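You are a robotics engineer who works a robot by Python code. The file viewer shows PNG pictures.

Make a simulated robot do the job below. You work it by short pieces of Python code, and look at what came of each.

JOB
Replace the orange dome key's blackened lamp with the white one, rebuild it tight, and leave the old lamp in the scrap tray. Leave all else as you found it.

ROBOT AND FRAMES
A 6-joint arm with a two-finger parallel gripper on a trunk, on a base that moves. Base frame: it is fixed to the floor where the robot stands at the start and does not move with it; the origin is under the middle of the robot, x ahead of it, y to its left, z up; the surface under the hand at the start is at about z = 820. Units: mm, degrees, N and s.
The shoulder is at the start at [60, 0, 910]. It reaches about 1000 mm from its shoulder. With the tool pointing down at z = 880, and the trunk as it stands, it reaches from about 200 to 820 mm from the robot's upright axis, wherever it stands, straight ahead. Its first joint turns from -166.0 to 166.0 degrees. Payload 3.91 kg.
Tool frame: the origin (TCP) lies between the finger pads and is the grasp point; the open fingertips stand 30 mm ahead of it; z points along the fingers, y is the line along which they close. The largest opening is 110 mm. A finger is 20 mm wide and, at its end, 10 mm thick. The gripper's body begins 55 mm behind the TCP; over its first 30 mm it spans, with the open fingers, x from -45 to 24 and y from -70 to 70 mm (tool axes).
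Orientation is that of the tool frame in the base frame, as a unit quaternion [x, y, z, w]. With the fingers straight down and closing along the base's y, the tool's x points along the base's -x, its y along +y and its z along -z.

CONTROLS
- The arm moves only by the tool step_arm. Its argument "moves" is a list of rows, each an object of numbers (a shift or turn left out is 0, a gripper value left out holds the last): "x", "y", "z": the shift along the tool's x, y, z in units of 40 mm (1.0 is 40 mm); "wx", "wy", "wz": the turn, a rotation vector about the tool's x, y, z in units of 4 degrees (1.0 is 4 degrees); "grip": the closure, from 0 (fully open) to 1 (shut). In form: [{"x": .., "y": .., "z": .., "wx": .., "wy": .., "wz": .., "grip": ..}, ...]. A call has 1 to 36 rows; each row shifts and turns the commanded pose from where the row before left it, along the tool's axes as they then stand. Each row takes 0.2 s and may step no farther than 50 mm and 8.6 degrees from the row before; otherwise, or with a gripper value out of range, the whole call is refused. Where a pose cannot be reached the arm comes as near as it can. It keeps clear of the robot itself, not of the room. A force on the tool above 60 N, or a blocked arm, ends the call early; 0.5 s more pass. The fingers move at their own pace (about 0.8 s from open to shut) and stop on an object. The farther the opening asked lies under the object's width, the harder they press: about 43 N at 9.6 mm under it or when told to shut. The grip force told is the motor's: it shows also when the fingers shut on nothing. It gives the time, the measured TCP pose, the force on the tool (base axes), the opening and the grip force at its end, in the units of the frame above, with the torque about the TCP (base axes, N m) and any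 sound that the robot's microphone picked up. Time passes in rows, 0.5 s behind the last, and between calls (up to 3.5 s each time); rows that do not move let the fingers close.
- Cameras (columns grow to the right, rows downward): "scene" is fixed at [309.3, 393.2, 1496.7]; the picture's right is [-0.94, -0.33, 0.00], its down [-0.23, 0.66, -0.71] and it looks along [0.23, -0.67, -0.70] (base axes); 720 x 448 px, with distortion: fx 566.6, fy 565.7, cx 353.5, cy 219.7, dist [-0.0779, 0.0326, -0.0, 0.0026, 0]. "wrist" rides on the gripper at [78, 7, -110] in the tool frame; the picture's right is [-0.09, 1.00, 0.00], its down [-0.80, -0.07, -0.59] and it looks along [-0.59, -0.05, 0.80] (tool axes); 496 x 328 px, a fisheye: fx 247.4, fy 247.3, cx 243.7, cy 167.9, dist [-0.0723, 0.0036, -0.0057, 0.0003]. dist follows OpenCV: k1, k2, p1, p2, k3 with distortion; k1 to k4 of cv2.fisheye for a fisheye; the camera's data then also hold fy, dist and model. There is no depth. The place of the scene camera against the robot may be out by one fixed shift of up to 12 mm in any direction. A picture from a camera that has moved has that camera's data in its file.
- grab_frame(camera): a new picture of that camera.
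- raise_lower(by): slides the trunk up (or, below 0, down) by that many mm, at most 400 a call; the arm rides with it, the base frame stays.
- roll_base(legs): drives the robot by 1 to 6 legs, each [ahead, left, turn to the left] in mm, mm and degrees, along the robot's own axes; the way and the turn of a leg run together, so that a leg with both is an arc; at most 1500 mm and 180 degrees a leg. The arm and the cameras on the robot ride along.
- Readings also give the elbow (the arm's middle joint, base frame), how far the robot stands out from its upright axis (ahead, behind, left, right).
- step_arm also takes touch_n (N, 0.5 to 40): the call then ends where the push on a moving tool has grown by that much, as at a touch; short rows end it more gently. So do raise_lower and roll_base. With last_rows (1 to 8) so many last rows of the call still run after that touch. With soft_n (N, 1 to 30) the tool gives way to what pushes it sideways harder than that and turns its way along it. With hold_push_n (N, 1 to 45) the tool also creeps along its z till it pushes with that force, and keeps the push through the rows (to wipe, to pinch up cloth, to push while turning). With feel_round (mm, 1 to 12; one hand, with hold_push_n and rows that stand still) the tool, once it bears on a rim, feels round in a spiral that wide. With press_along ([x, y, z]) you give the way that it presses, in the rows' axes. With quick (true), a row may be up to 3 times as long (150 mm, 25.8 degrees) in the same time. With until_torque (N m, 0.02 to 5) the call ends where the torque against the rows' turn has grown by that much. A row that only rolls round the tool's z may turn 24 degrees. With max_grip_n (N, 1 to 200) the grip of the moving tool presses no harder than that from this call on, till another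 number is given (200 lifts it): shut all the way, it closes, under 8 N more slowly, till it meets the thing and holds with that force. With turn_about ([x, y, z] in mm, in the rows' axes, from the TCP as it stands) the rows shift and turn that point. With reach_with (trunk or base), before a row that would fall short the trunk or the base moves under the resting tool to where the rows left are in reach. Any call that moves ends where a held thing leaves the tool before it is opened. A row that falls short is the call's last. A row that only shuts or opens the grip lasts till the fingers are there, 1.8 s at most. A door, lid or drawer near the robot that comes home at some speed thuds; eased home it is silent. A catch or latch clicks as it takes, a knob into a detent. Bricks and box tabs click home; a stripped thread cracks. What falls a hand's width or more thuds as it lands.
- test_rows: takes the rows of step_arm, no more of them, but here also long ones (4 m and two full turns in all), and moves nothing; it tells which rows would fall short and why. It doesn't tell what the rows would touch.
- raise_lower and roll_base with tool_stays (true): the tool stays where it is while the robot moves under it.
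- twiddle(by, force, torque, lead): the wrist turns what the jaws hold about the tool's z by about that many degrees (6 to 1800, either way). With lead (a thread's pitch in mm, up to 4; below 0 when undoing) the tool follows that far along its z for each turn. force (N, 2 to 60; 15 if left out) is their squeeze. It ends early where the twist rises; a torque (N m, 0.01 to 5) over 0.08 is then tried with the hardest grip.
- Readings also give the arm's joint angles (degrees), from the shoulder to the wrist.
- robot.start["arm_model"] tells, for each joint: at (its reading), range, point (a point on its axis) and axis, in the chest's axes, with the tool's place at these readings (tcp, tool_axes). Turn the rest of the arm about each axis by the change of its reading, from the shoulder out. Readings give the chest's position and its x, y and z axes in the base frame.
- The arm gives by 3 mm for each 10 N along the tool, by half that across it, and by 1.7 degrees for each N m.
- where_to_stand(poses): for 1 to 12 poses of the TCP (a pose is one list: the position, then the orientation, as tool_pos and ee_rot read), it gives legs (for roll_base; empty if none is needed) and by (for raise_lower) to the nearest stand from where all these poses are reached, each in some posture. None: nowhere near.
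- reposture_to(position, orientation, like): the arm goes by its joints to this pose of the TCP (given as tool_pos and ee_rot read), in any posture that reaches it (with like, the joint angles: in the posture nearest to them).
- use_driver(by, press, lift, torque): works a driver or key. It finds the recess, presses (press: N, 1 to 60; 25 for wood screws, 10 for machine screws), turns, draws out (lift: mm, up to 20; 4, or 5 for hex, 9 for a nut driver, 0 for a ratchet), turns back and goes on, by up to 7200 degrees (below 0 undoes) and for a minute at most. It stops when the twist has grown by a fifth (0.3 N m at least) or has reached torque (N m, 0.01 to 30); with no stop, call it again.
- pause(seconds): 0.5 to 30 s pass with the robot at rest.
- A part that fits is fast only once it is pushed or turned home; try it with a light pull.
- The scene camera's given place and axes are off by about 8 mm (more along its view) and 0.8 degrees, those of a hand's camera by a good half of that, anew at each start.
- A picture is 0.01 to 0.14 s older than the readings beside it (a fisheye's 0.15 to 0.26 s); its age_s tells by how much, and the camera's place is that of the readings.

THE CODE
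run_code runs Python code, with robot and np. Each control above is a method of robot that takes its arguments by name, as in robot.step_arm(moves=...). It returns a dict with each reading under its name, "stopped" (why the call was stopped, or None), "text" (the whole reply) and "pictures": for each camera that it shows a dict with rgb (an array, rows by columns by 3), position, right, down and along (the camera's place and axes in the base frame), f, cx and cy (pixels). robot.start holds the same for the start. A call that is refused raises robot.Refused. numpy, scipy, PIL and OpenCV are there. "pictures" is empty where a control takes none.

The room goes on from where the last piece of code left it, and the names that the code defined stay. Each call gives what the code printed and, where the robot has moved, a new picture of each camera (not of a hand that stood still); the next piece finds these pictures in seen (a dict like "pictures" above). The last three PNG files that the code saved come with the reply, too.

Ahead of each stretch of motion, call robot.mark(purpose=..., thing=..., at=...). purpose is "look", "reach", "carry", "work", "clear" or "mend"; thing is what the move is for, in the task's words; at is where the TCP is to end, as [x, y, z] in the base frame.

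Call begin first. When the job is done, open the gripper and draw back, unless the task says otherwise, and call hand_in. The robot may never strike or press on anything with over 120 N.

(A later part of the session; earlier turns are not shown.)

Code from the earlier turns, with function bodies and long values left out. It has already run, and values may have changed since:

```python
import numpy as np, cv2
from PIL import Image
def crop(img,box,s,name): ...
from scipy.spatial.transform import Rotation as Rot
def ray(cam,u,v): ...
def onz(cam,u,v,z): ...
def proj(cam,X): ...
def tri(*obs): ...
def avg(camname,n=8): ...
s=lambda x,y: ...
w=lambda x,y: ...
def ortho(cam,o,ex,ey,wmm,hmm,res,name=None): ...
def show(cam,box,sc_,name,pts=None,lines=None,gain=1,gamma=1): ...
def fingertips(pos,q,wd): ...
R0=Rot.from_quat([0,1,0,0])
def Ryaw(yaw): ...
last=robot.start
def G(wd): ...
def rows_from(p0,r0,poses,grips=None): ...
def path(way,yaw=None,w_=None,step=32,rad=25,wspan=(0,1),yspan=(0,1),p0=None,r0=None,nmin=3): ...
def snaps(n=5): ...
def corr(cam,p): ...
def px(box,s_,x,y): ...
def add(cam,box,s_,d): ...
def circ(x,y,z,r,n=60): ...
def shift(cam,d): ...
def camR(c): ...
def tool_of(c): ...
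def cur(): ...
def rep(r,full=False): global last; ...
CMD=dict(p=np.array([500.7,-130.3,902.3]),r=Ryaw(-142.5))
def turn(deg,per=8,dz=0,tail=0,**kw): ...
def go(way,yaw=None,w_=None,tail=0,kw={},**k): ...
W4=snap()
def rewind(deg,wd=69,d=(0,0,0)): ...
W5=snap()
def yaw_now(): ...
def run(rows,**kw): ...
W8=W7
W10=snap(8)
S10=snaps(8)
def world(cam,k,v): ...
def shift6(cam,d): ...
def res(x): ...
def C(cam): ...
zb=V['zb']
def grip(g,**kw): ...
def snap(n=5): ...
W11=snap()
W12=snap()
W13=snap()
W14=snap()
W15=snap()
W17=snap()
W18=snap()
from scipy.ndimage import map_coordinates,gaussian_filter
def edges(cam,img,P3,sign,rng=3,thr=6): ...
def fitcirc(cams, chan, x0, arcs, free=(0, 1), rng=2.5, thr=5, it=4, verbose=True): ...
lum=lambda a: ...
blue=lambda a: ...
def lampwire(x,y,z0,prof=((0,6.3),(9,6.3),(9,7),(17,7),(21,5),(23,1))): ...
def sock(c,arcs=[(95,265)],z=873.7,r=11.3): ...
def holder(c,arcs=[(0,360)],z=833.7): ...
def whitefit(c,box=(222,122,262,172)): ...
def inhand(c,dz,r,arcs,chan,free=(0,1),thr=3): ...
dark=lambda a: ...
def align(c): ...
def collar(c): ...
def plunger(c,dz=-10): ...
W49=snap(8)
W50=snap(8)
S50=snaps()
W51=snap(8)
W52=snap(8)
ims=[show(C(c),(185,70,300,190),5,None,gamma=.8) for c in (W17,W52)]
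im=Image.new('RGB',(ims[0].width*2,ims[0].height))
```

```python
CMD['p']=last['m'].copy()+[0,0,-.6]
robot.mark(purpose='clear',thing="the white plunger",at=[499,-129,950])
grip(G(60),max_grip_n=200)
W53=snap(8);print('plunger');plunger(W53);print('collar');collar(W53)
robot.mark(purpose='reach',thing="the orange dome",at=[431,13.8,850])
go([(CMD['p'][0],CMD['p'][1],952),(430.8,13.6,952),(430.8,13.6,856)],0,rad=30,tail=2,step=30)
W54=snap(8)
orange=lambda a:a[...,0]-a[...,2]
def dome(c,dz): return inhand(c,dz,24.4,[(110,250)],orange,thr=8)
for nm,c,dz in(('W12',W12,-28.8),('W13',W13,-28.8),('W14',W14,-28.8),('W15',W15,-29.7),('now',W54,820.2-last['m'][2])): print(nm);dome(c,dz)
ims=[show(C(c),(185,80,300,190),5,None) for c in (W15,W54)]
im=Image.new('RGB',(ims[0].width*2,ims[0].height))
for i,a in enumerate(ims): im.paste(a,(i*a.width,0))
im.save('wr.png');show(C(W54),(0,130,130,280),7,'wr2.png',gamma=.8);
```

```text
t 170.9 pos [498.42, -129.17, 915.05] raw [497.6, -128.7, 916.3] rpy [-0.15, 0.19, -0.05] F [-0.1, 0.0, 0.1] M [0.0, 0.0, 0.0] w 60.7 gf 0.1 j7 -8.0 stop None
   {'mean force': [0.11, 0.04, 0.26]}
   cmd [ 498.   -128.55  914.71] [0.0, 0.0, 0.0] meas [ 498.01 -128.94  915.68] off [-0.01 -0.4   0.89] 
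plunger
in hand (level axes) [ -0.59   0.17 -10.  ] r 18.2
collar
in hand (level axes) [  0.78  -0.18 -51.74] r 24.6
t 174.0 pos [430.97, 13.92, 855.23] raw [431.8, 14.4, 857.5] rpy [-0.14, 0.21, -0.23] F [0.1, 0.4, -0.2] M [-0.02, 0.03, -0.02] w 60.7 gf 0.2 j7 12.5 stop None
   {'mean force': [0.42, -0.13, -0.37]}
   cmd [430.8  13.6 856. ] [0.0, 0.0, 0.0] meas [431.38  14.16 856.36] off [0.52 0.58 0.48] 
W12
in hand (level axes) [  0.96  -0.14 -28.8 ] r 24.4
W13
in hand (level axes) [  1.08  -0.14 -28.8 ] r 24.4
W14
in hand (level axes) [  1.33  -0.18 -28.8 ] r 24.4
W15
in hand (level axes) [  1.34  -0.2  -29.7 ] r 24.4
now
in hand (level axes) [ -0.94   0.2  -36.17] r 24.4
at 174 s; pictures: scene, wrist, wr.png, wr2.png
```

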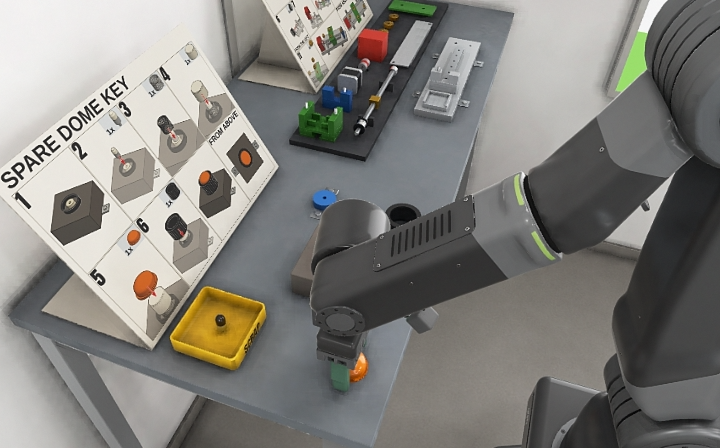

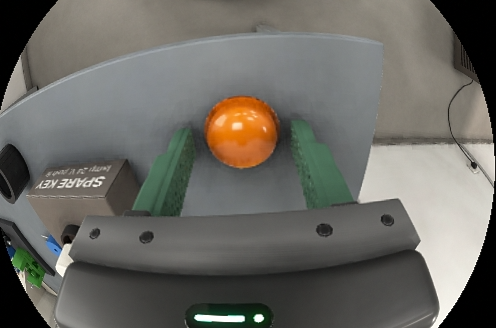

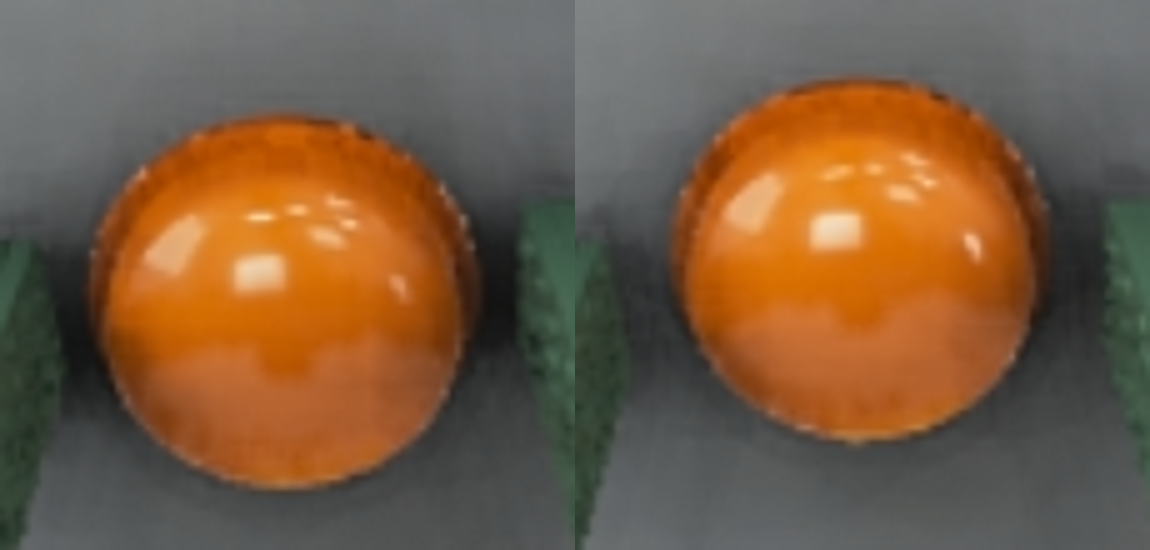

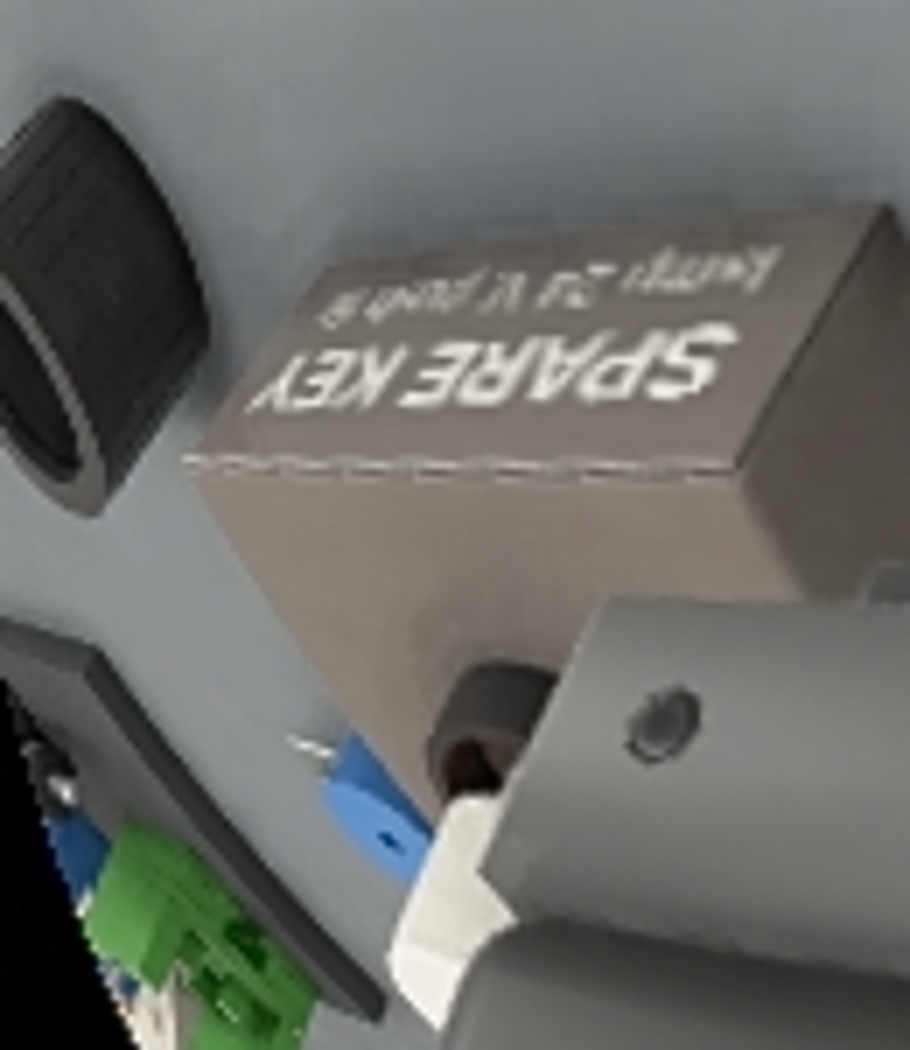

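```python
CMD['p']=last['m'].copy()
go([CMD['p']+[-1.2,.1,-9]],step=1.6,kw=dict(touch_n=2))
CMD['p']=last['m'].copy()
run([{'z':-.4/40},{'grip':1.}],max_grip_n=14)
W55=snap(8);dome(W55,-29.4)
robot.mark(purpose='carry',thing="the orange dome, onto the plunger",at=[499,-129.7,923])
if 47.5<last['width']<49.5:
    go([(CMD['p'][0],CMD['p'][1],952),(499,-129.5,952),(499,-129.5,941)],0,rad=30,tail=2,step=26)
W56=snap(8);S56=snaps();print('dome');dome(W56,-29.4);print('collar');collar(W56)
print('plunger foot');inhand(W56,880.3-last['m'][2],18.2,[(125,235)],lum,thr=8)
ims=[show(C(c),(185,70,300,190),5,None,gamma=.8) for c in (W13,W56)]
im=Image.new('RGB',(ims[0].width*2,ims[0].height))
for i,a in enumerate(ims): im.paste(a,(i*a.width,0))
im.save('wr.png');show(C(S56),(312,205,368,275),11,'key.png',gamma=.8);
```

```text
t 176.2 pos [429.62, 12.86, 849.66] raw [430.8, 13.4, 849.7] rpy [-0.06, 0.25, -0.02] F [-1.3, -1.1, 0.7] M [0.04, 0.03, 0.05] w 60.1 gf 0.1 j7 12.2 stop stopped in row 8: the force on the tool changed by as much as was asked; the commanded pose now lies on the row's line, as far along as the tool got
   {'stopped in row 8': "the force on the tool changed by as much as was asked; the commanded pose now lies on the row's line, as far along as the tool got"}
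   cmd [430.18  14.26 847.36] [0.0, 0.0, 0.0] meas [430.21  13.13 849.68] off [ 0.22 -0.97  2.11] (STALE)
t 178.0 pos [430.53, 14.12, 850.78] raw [431.1, 13.2, 849.7] rpy [-0.05, 0.09, 0.02] F [-0.1, 0.0, 0.6] M [0.01, -0.01, 0.0] w 48.0 gf 12.3 j7 12.1 stop None
   cmd [430.21  13.13 850.08] [0.0, 0.0, 0.0] meas [430.82  13.66 850.24] off [ 0.62  0.53 -0.02] 
in hand (level axes) [  0.53  -0.24 -29.4 ] r 24.4
t 181.3 pos [498.92, -128.34, 940.29] raw [498.7, -129.9, 940.6] rpy [0.03, 0.15, 0.0] F [-0.3, -0.3, 0.2] M [-0.02, -0.01, -0.03] w 48.0 gf 12.4 j7 -8.2 stop None
   {'mean force': [-0.32, 0.55, -0.38]}
   cmd [ 499.  -129.5  941. ] [0.0, 0.0, 0.0] meas [ 498.81 -129.12  940.44] off [-0.14  0.3  -0.44] 
dome
in hand (level axes) [  0.29  -0.1  -29.4 ] r 24.4
collar
in hand (level axes) [ -0.12  -0.65 -76.51] r 24.6
plunger foot
in hand (level axes) [ -0.31  -0.34 -60.15] r 18.2
at 181 s; pictures: scene, wrist, wr.png, key.png
```

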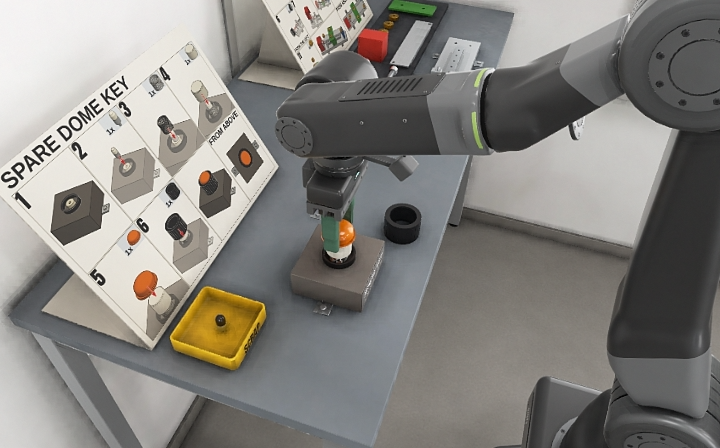

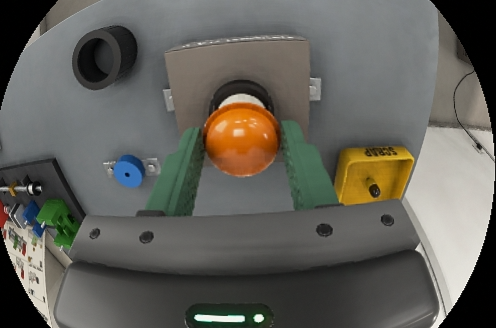

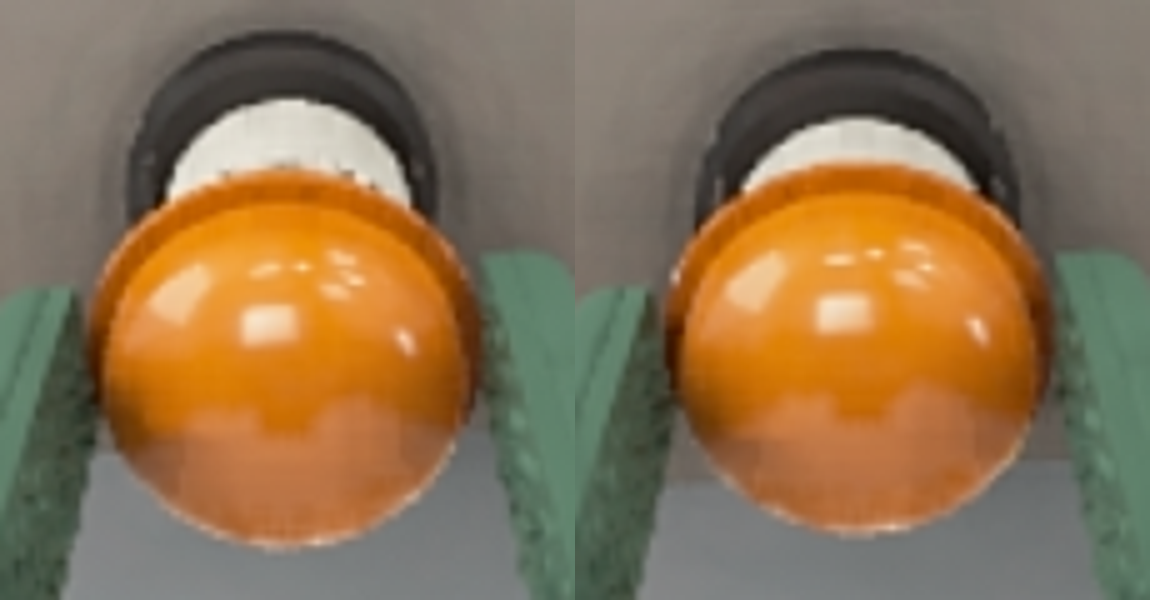

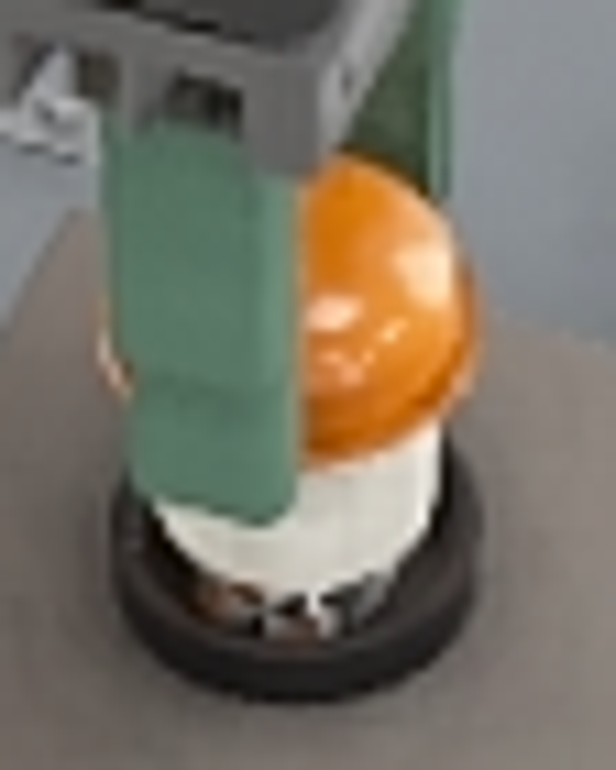

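```python
go([CMD['p']+[-.3,-.3,-3],CMD['p']+[-.3,-.3,-21]],step=2.2,rad=1,kw=dict(touch_n=2.5))
W57=snap(8);S57=snaps();print('dome');dome(W57,-29.4);print('collar');collar(W57)
ims=[show(C(c),(185,70,300,190),5,None,gamma=.8) for c in (W12,W57)]
im=Image.new('RGB',(ims[0].width*2,ims[0].height))
for i,a in enumerate(ims): im.paste(a,(i*a.width,0))
im.save('wr.png')
```

```text
t 184.1 pos [500.08, -130.71, 924.88] raw [498.7, -129.5, 925.0] rpy [0.03, 0.16, -0.05] F [-0.2, 0.4, 0.0] M [0.0, -0.01, 0.01] w 48.0 gf 12.4 j7 -8.3 stop stopped in row 12: the force on the tool changed by as much as was asked; the commanded pose now lies on the row's line, as far along as the tool got
   {'stopped in row 12': "the force on the tool changed by as much as was asked; the commanded pose now lies on the row's line, as far along as the tool got"}
   cmd [ 498.7 -129.8  920. ] [0.0, 0.0, 0.0] meas [ 499.39 -130.11  924.94] off [ 0.72 -0.37  4.94] (STALE)
dome
in hand (level axes) [  0.12   0.04 -29.4 ] r 24.4
collar
in hand (level axes) [  0.09   0.5  -61.  ] r 24.6
at 184 s; pictures: scene, wrist, wr.png
```

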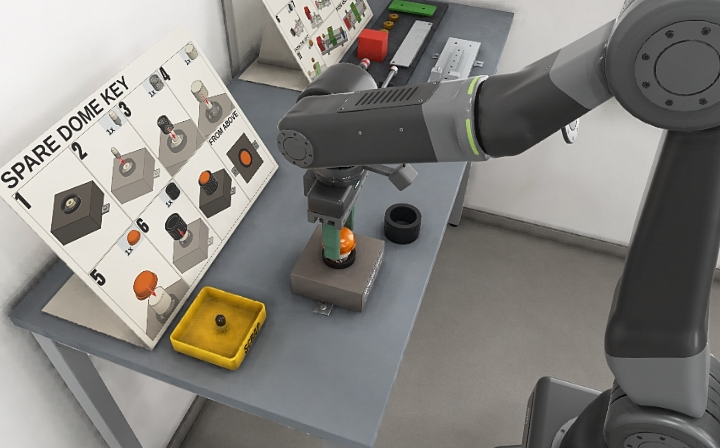

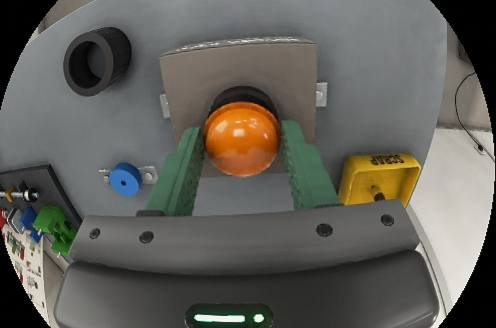

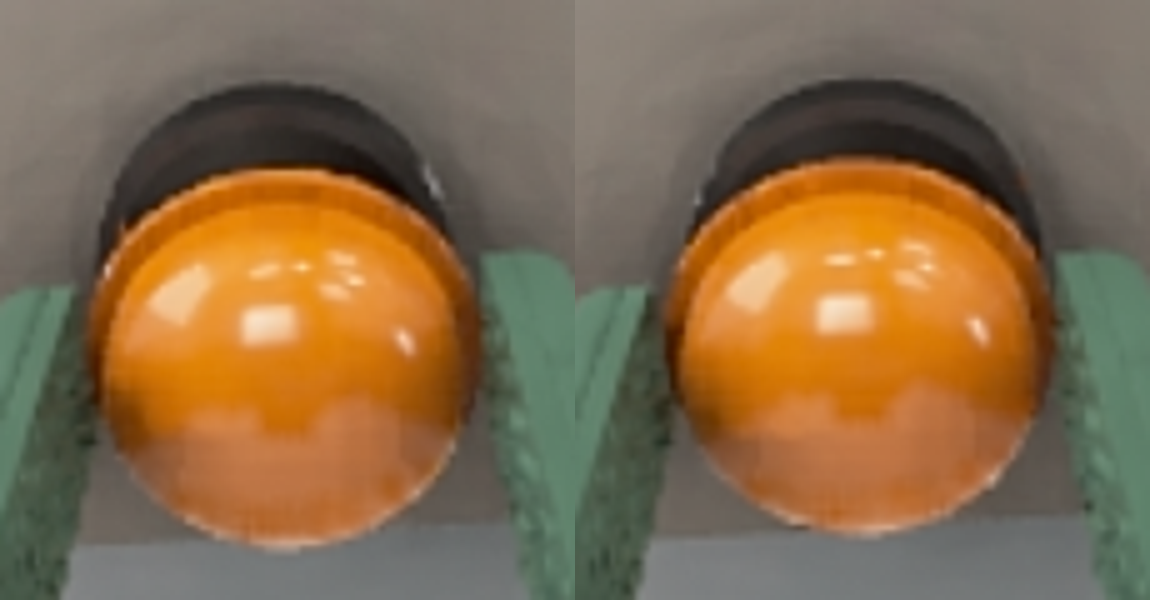

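```python
CMD['p']=last['m'].copy()
robot.mark(purpose='clear',thing="the orange dome",at=[499,-130,955])
grip(G(72),max_grip_n=200)
W58=snap(8);print('dome');dome(W58,893.6-last['m'][2]);print('collar');collar(W58)
print('before removal');dome(W11,893.6-931.86);collar(W11)
robot.mark(purpose='reach',thing="the black ring",at=[434,-255.5,860])
go([(CMD['p'][0],CMD['p'][1],958),(434,-255.5,958),(434,-255.5,860)],90,rad=30,tail=2,step=28,yspan=(.12,.8))
W59=snap(8);S59=snaps(8)
t=W59['tp']+W59['D'][:3]
show(C(W59),(160,70,330,215),7,'wr.png',gamma=.6,lines=[circ(t[0],t[1],820.2,29.2),circ(t[0],t[1],858.5,29.2)])
ims=[show(C(c),(312,218,368,276),11,None,gamma=.8) for c in (S10,S59)]
im=Image.new('RGB',(ims[0].width*2,ims[0].height))
for i,a in enumerate(ims): im.paste(a,(i*a.width,0))
im.save('key.png')
```

```text
t 185.0 pos [500.35, -130.68, 924.78] raw [499.0, -129.4, 924.8] rpy [0.05, 0.23, -0.05] F [0.1, -0.4, -0.2] M [0.0, -0.07, -0.04] w 72.1 gf 0.0 j7 -8.3 stop None
   {'mean force': [0.0, -0.14, 0.19]}
   cmd [ 499.39 -130.11  924.94] [0.0, 0.0, 0.0] meas [ 499.68 -130.04  924.79] off [ 0.29  0.09 -0.21] 
dome
in hand (level axes) [  0.94  -0.32 -31.19] r 24.4
collar
in hand (level axes) [ -0.15  -0.19 -60.86] r 24.6
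before removal
in hand (level axes) [  0.19   0.94 -38.26] r 24.4
in hand (level axes) [  0.71   0.88 -67.92] r 24.6
t 190.1 pos [432.98, -255.39, 857.29] raw [435.0, -255.4, 858.3] rpy [-0.01, -0.06, 89.88] F [-0.4, 0.2, 0.3] M [0.0, -0.01, 0.01] w 72.1 gf 0.1 j7 -116.1 stop None
   {'mean force': [-0.11, -0.04, -0.08]}
   cmd [ 434.  -255.5  860. ] [0.0, 0.0, 90.0] meas [ 433.99 -255.4   857.8 ] off [ 0.01  0.11 -2.18]
at 190 s; pictures: scene, wrist, wr.png, key.png
```

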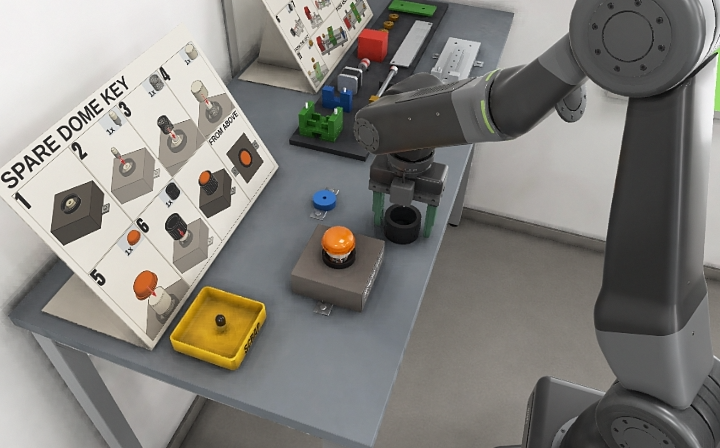

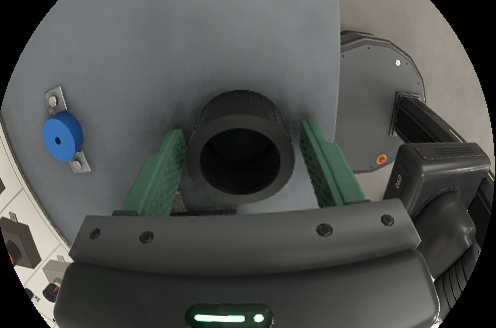

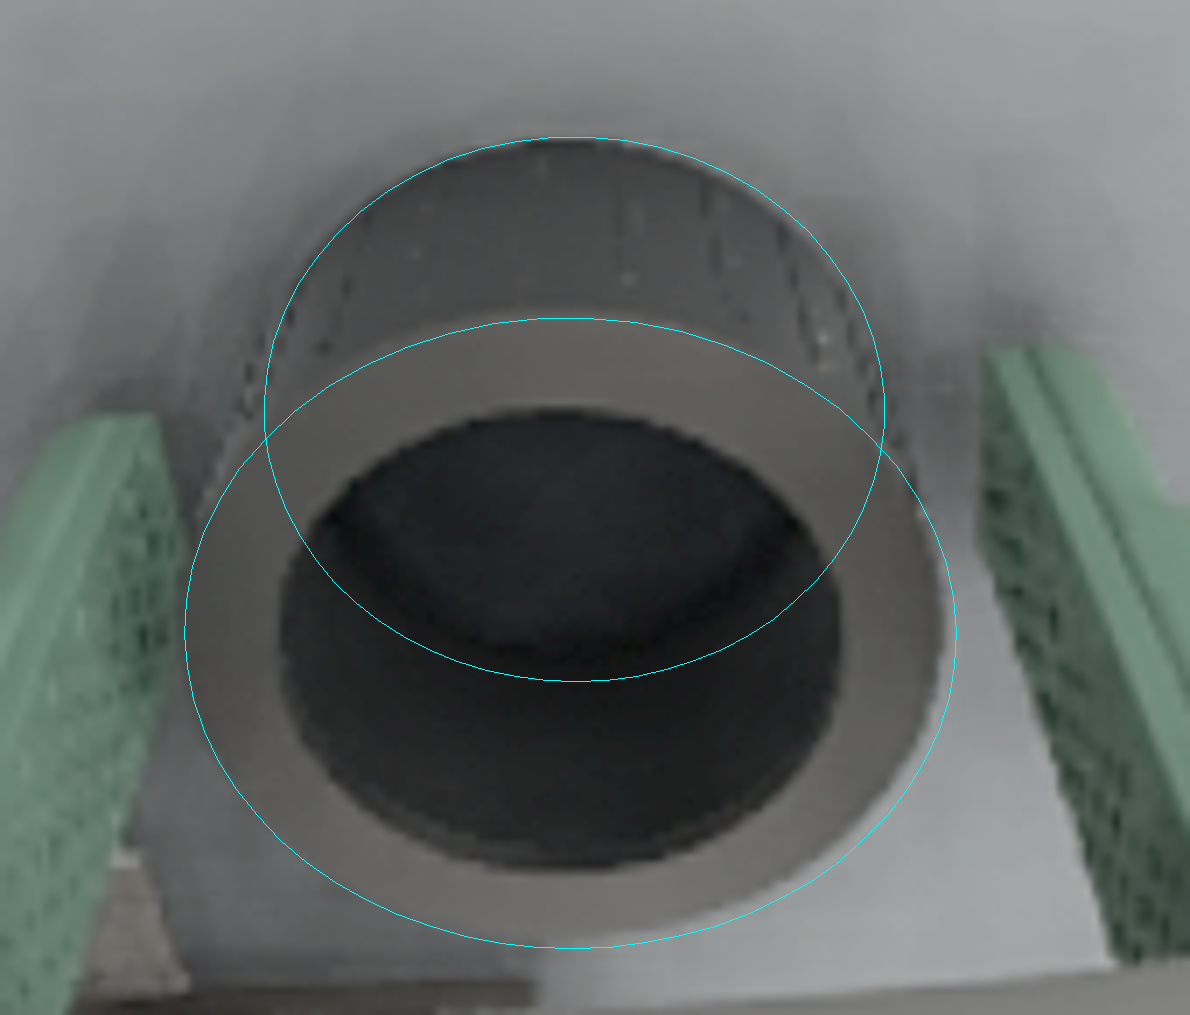

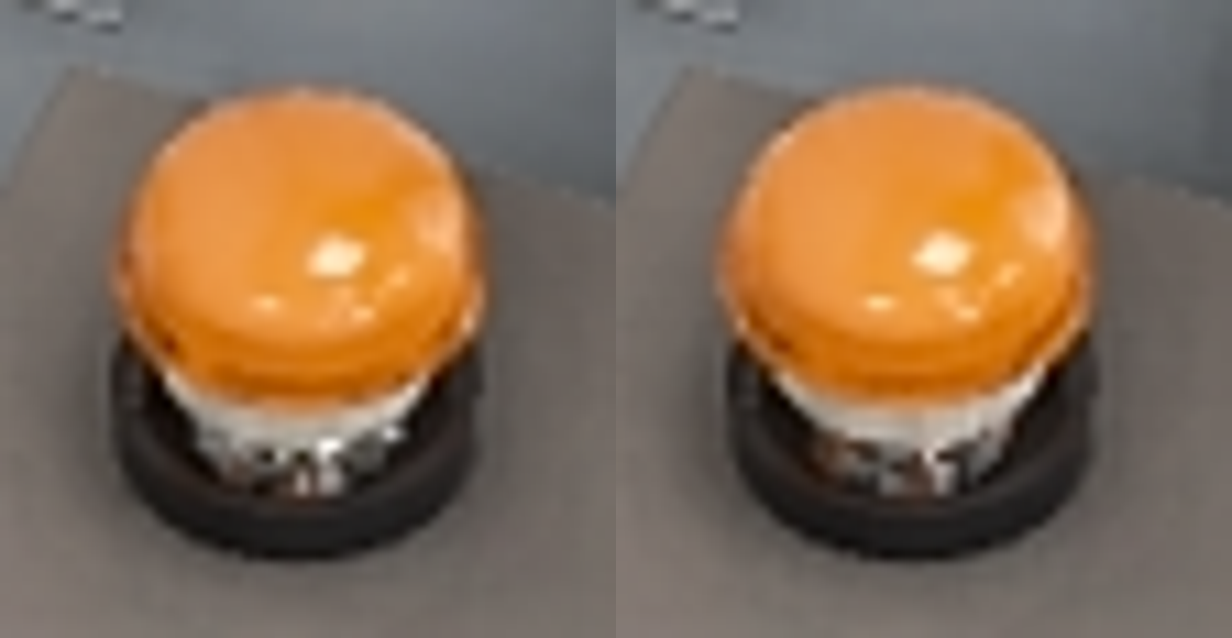

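```python
def toolcam(c):
    # the camera in level tool axes (as at yaw 0), TCP at the origin
    k=C(c);Rm=R0*Rot.from_quat(k['q']).inv();o=dict(k)
    o['position']=Rm.apply(k['position']-k['tp'])
    for n in('right','down','along'): o[n]=Rm.apply(k[n])
    return o
def ringtop(c,dz,free=(0,1)):
    k=toolcam(c);x=fitcirc([k],dark,[0,0,dz,21.3],[[(0,360)]],free=free,verbose=False,thr=2);return fitcirc([k],dark,x,[[(0,360)]],free=free,thr=2,rng=1.5)
def ringfoot(c,dz):
    k=toolcam(c);x=fitcirc([k],dark,[0,0,dz,29.2],[[(130,230)]],verbose=False,thr=2);return fitcirc([k],dark,x,[[(130,230)]],thr=2,rng=1.5)
print('earlier');ringtop(W10,-1.2,(0,1,3));ringfoot(W10,-39.5);ringfoot(W4,-39.5);ringfoot(W8,-39.5)
print('now');ringtop(W59,.7,(0,1,3));ringfoot(W59,-37.6);
```

```text
earlier
fit [-1.23  0.05 -1.2  21.69] n 66 rms 0.27
fit [ -0.63  -0.04 -39.5   29.2 ] n 20 rms 0.22
fit [  0.13   0.09 -39.5   29.2 ] n 19 rms 0.23
fit [-6.10e-01 -1.00e-02 -3.95e+01  2.92e+01] n 20 rms 0.23
now
fit [-1.04 -0.74  0.7  21.42] n 71 rms 0.3
fit [ 1.00e-02 -8.80e-01 -3.76e+01  2.92e+01] n 20 rms 0.12
at 190 s; pictures: none, as the robot has not moved
```

```python
CMD['p']=last['m'].copy()
run([{'y':-.7/40,'z':-1.5/40},{'grip':1.}])
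W60=snap(8);zr=820.2-last['m'][2];print(zr);ringtop(W60,zr+38.3,(0,1,3));ringfoot(W60,zr)
robot.mark(purpose='carry',thing="the black ring, over the dome onto the collar",at=[499.2,-129.7,910])
if 56.5<last['width']<60:
    go([(CMD['p'][0],CMD['p'][1],965),(499.4,-129.7,965),(499.4,-129.7,953)],150,rad=25,tail=2,step=26,yspan=(.1,.85))
W61=snap(8);S61=snaps(8)
def arcfit(c,z,r,chan,arc,thr=4):
    k=toolcam(c);dz=z-(c['tp']+c['D'][:3])[2];x=fitcirc([k],chan,[0,0,dz,r],[arc],verbose=False,thr=thr);return fitcirc([k],chan,x,[arc],thr=thr,rng=1.5)
print('ring');ringtop(W61,zr+38.3,(0,1,3));ringfoot(W61,zr);print('collar');xc=arcfit(W61,zb,24.6,dark,[(135,225)])
show(toolcam(W61),(170,60,320,210),7,'wr.png',gamma=.6,lines=[circ(*xc)]);show(C(S61),(305,190,375,275),10,'key.png',gamma=.7);
```

```text
t 191.5 pos [433.0, -254.6, 860.1] raw [433.6, -256.1, 861.2] rpy [0.07, -0.0, 89.9] F [1.6, -0.2, -0.5] M [-0.01, -0.03, -0.02] w 58.3 gf 42.5 j7 -115.9 stop None
   cmd [ 434.69 -255.4   859.3 ] [0.0, 0.0, 90.0] meas [ 433.3  -255.35  860.65] off [-1.63  0.07  1.51] 
-40.450000000000045
fit [-0.14  0.07 -2.15 21.71] n 72 rms 0.28
fit [  0.25  -0.11 -40.45  29.2 ] n 20 rms 0.19
t 194.8 pos [499.19, -130.73, 954.42] raw [498.5, -130.5, 954.3] rpy [0.19, -0.03, 149.86] F [-0.1, 0.0, 0.0] M [-0.01, -0.06, 0.01] w 58.3 gf 43.2 j7 -158.0 stop None
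   {'mean force': [-0.06, 0.24, -0.4]}
   cmd [ 499.4 -129.7  953. ] [0.0, 0.0, 150.0] meas [ 498.84 -130.62  954.36] off [-0.55 -0.95  1.48] 
ring
fit [-1.200e-01  2.000e-02 -2.150e+00  2.162e+01] n 59 rms 0.45
fit [ -0.07  -0.22 -40.45  29.2 ] n 18 rms 0.71
collar
fit [ -0.14  -0.83 -90.42  24.6 ] n 18 rms 0.13
at 195 s; pictures: scene, wrist, wr.png, key.png
```

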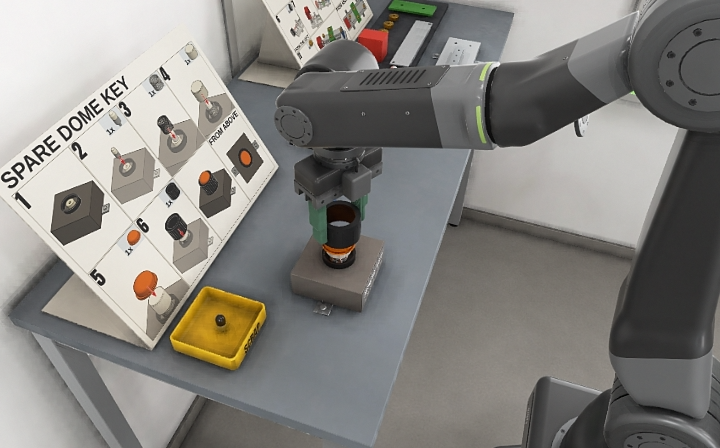

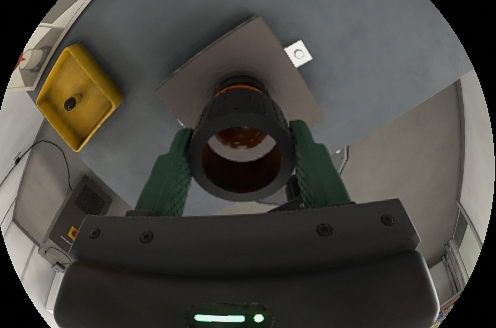

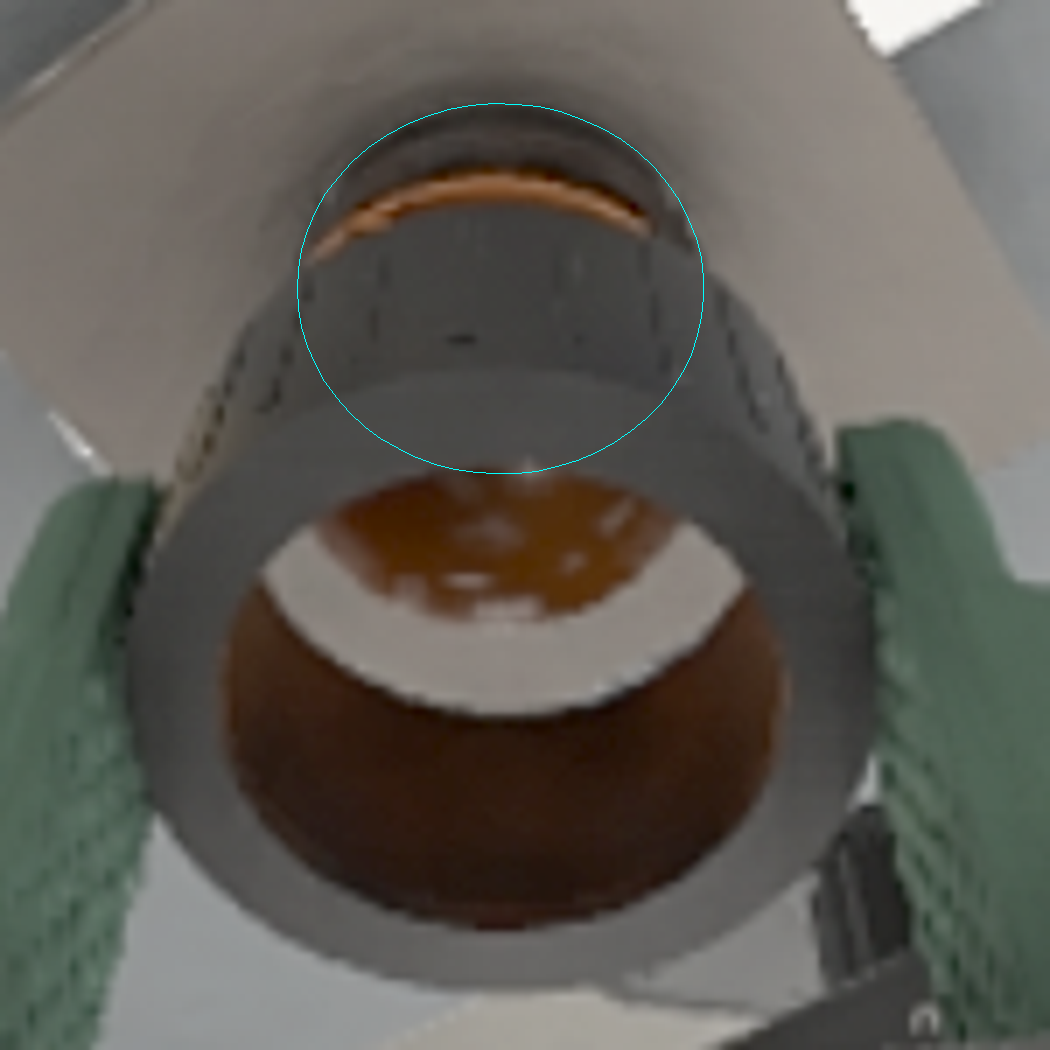

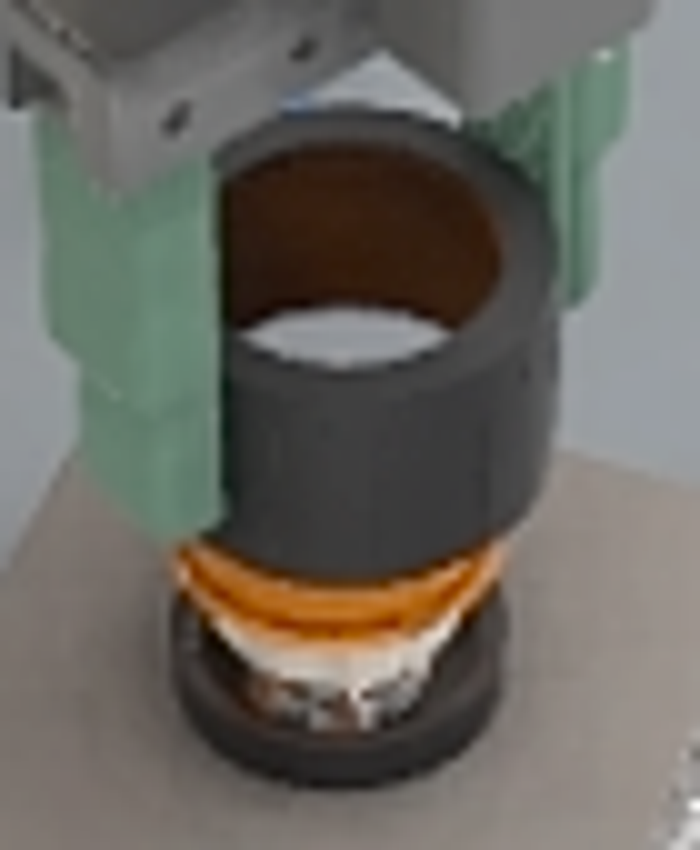

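```python
print('dome');arcfit(W61,893.8,24.4,orange,[(145,215)],thr=3)
CMD['p']=np.array([498.9,-130.6,954.4])
go([CMD['p']+[.85,.8,-4],CMD['p']+[.85,.8,-27]],step=3,rad=1.5,tail=2,kw=dict(touch_n=3))
W62=snap(8);S62=snaps(8)
xc=arcfit(W62,zb,24.6,dark,[(135,225)])
show(toolcam(W62),(170,60,320,210),6,'wr.png',gamma=.6,lines=[circ(*xc)]);show(C(S62),(305,190,375,275),10,'key.png',gamma=.7);
```

```text
dome
fit [ -0.91  -1.08 -60.56  24.4 ] n 14 rms 0.18
t 197.4 pos [499.35, -129.75, 936.39] raw [498.6, -129.2, 936.2] rpy [0.28, -0.09, 149.78] F [0.2, 0.0, 0.0] M [-0.03, -0.01, 0.02] w 58.3 gf 42.8 j7 -157.8 stop stopped in row 11: the force on the tool changed by as much as was asked; the commanded pose now lies on the row's line, as far along as the tool got
   {'stopped in row 11': "the force on the tool changed by as much as was asked; the commanded pose now lies on the row's line, as far along as the tool got"}
   cmd [ 499.75 -129.8   927.4 ] [0.0, 0.0, 150.0] meas [ 498.98 -129.48  936.3 ] off [-0.8   0.32  8.9 ] (STALE)
fit [ -0.35   0.51 -72.36  24.6 ] n 18 rms 0.21
at 197 s; pictures: scene, wrist, wr.png, key.png
```

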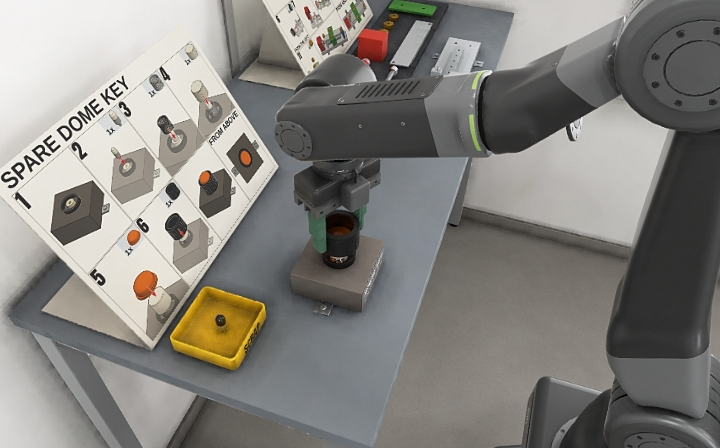

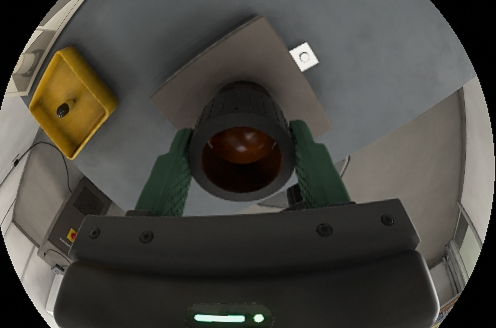

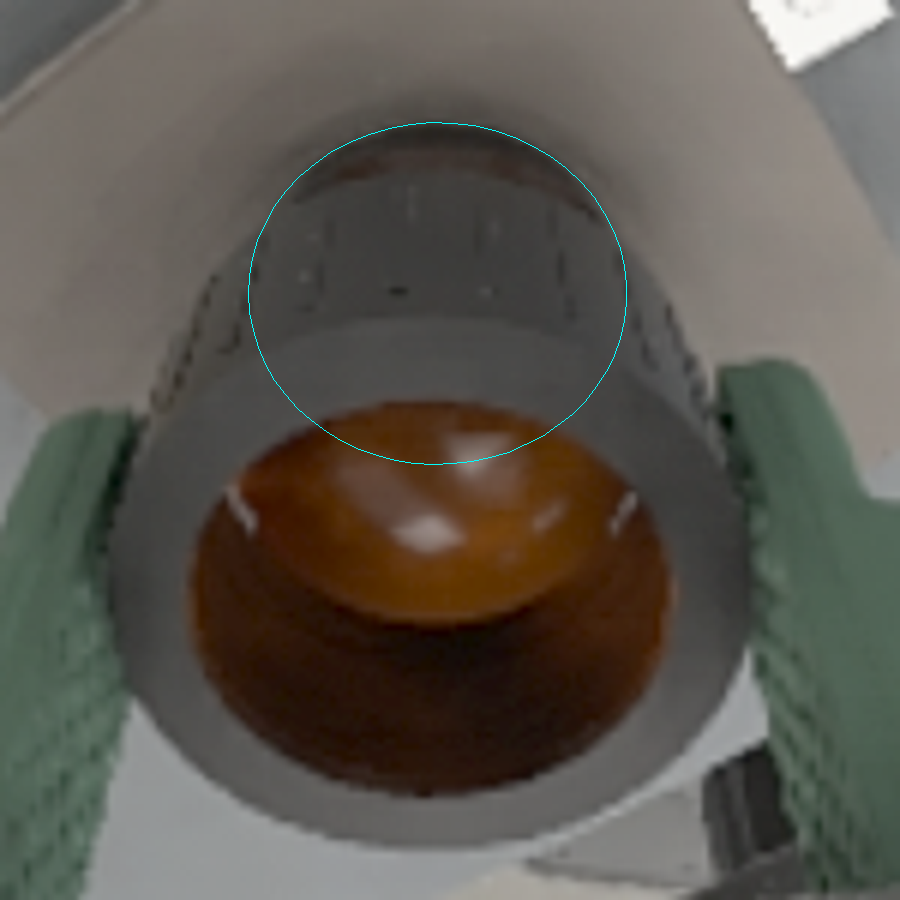

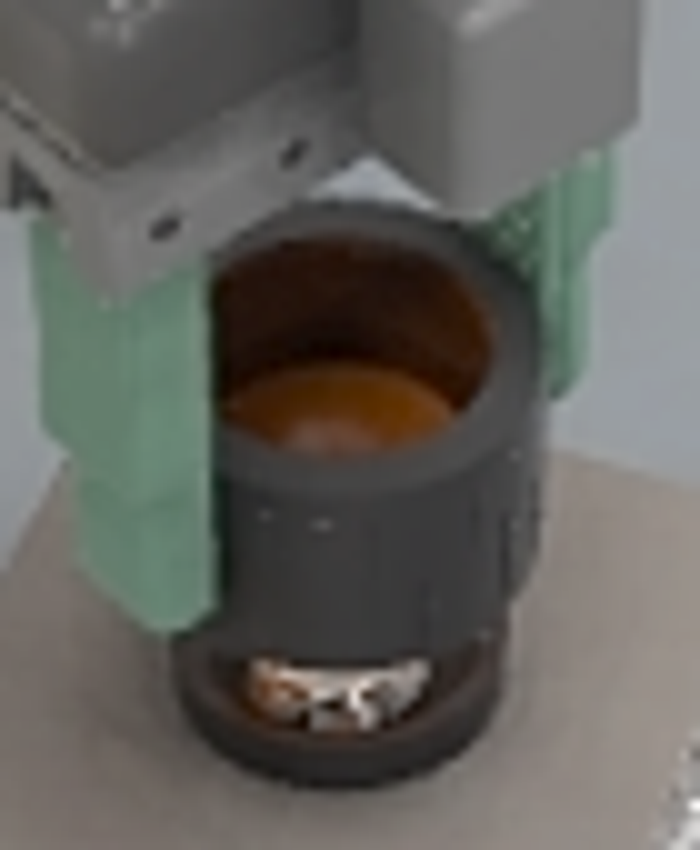

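```python
CMD['p']=last['m'].copy()
p=CMD['p'];r=CMD['r']
poses=[(p+[.85,-.65,.2],r),(p+[.85,-.65,.2],r)]+[(p+[.85,-.65,-z],r) for z in (1,2,3.2,4.6,6.5,9,12,15)]+[(p+[.5,-.6,-16.5],r),(p+[.5,-.6,-16.5],r)]
run(rows_from(p,r,poses),touch_n=3)
W63=snap(8);S63=snaps(8)
show(toolcam(W63),(170,60,320,210),6,'wr.png',gamma=.6);show(C(S63),(305,190,375,275),10,'key.png',gamma=.7);
```

```text
t 200.0 pos [499.07, -129.96, 918.86] raw [501.8, -129.5, 921.0] rpy [0.17, -0.06, 149.84] F [-0.1, 0.0, -0.4] M [-0.03, 0.03, 0.01] w 58.3 gf 43.1 j7 -157.8 stop None
   cmd [ 499.48 -130.07  919.8 ] [0.0, 0.0, 150.0] meas [ 500.44 -129.73  919.93] off [0.97 0.34 0.25]
at 200 s; pictures: scene, wrist, wr.png, key.png
```

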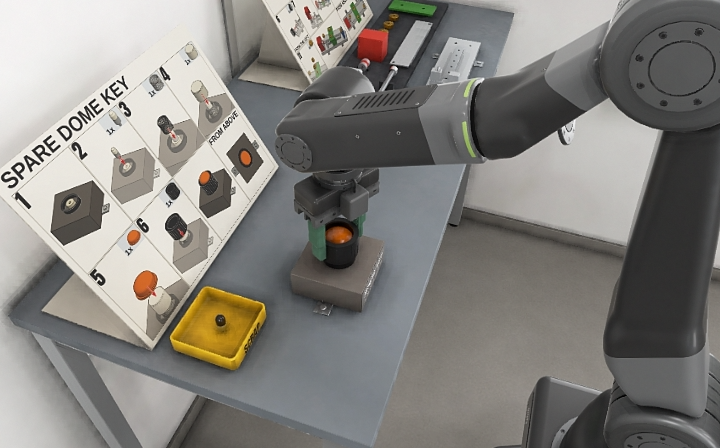

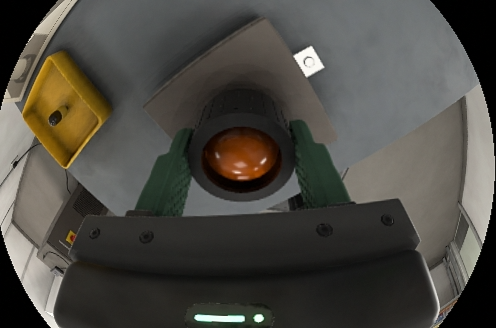

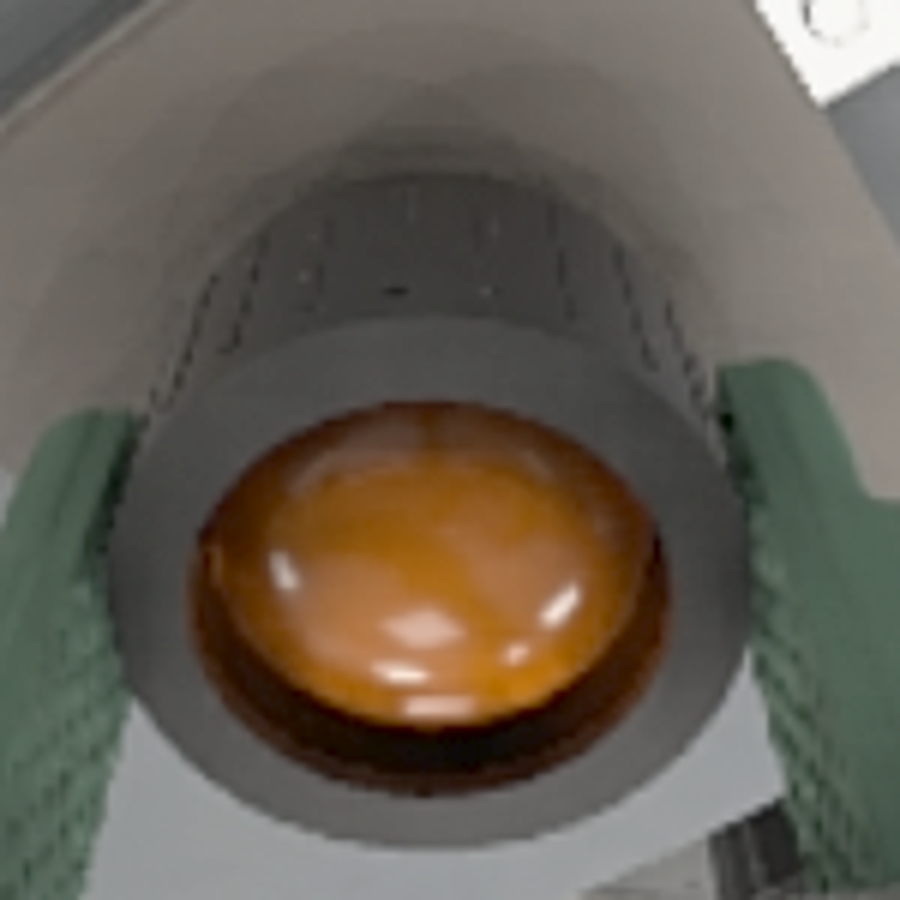

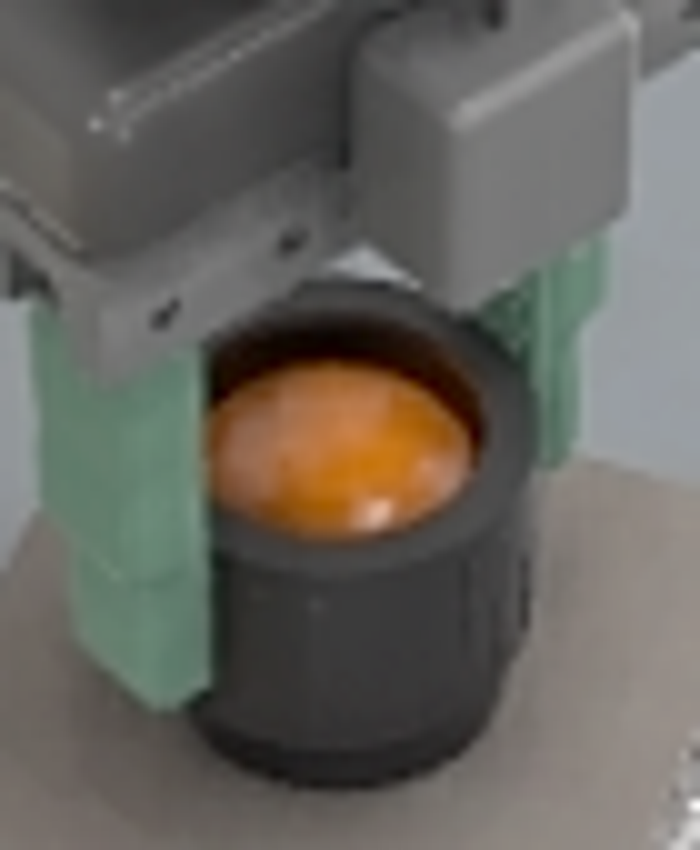

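```python
def tabcorner(c,z=None):
    # outer two corners of the bright tab by line fits, in base axes relative to the TCP
    k=C(c);t=k['tp'].copy()
    im=ortho(k,(520,-180,822.2),(-1,0,0),(0,-1,0),40,36,10).astype(float).mean(2)
    g=gaussian_filter(im,3)
    gx=np.gradient(g,axis=1)[215:265].mean(0);gy=np.gradient(g,axis=0)[:,130:290].mean(1)
    x1=520-np.argmax(gx[:200])/10;x2=520-(200+np.argmin(gx[200:]))/10;y=-180-(240+np.argmin(gy[240:]))/10
    return np.array([(x1+x2)/2-t[0],y-t[1],x1-x2]).round(2),t.round(1)
for nm,c in dict(W4=W4,W5=W5,W61=W61,W62=W62,W63=W63).items(): print(nm,*tabcorner(c))
```

```text
W4 [ -0.34 -76.56  23.1 ] [ 499.  -129.6  903.8]
W5 [ -0.32 -76.01  22.7 ] [ 499.  -131.   904.6]
W61 [ -0.2  -76.18  23.1 ] [ 498.8 -130.6  954.4]
W62 [ -0.98 -77.43  23.2 ] [ 499.  -129.5  936.3]
W63 [ -1.69 -76.97  23.1 ] [ 500.4 -129.7  919.9]
at 200 s; pictures: none, as the robot has not moved
```

```python
p=CMD['p'].copy();r=CMD['r']
poses=[(p+[-.9,-.35,-.8],r)]+[(p+[-.9,-.35,-z],r) for z in np.arange(1.8,14,1.0)]
run(rows_from(p,r,poses),touch_n=4)
W64=snap(8);S64=snaps(8);print(*tabcorner(W64))
show(toolcam(W64),(170,60,320,210),6,'wr.png',gamma=.6);show(C(S64),(305,190,375,275),10,'key.png',gamma=.7);
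```

```text
t 203.1 pos [498.71, -131.02, 910.71] raw [500.1, -129.6, 912.0] rpy [0.16, -0.17, 149.83] F [2.6, -1.1, 0.2] M [0.07, 0.03, 0.03] w 58.3 gf 43.2 j7 -158.0 stop stopped in row 13: the force on the tool changed by as much as was asked; the commanded pose now lies on the row's line, as far along as the tool got
   {'stopped in row 13': "the force on the tool changed by as much as was asked; the commanded pose now lies on the row's line, as far along as the tool got"}
   cmd [ 498.58 -130.42  906.  ] [0.0, 0.0, 150.0] meas [ 499.4  -130.31  911.36] off [0.44 0.28 5.3 ] (STALE)
[ -1.05 -76.39  22.9 ] [ 499.4 -130.3  911.4]
at 203 s; pictures: scene, wrist, wr.png, key.png
```

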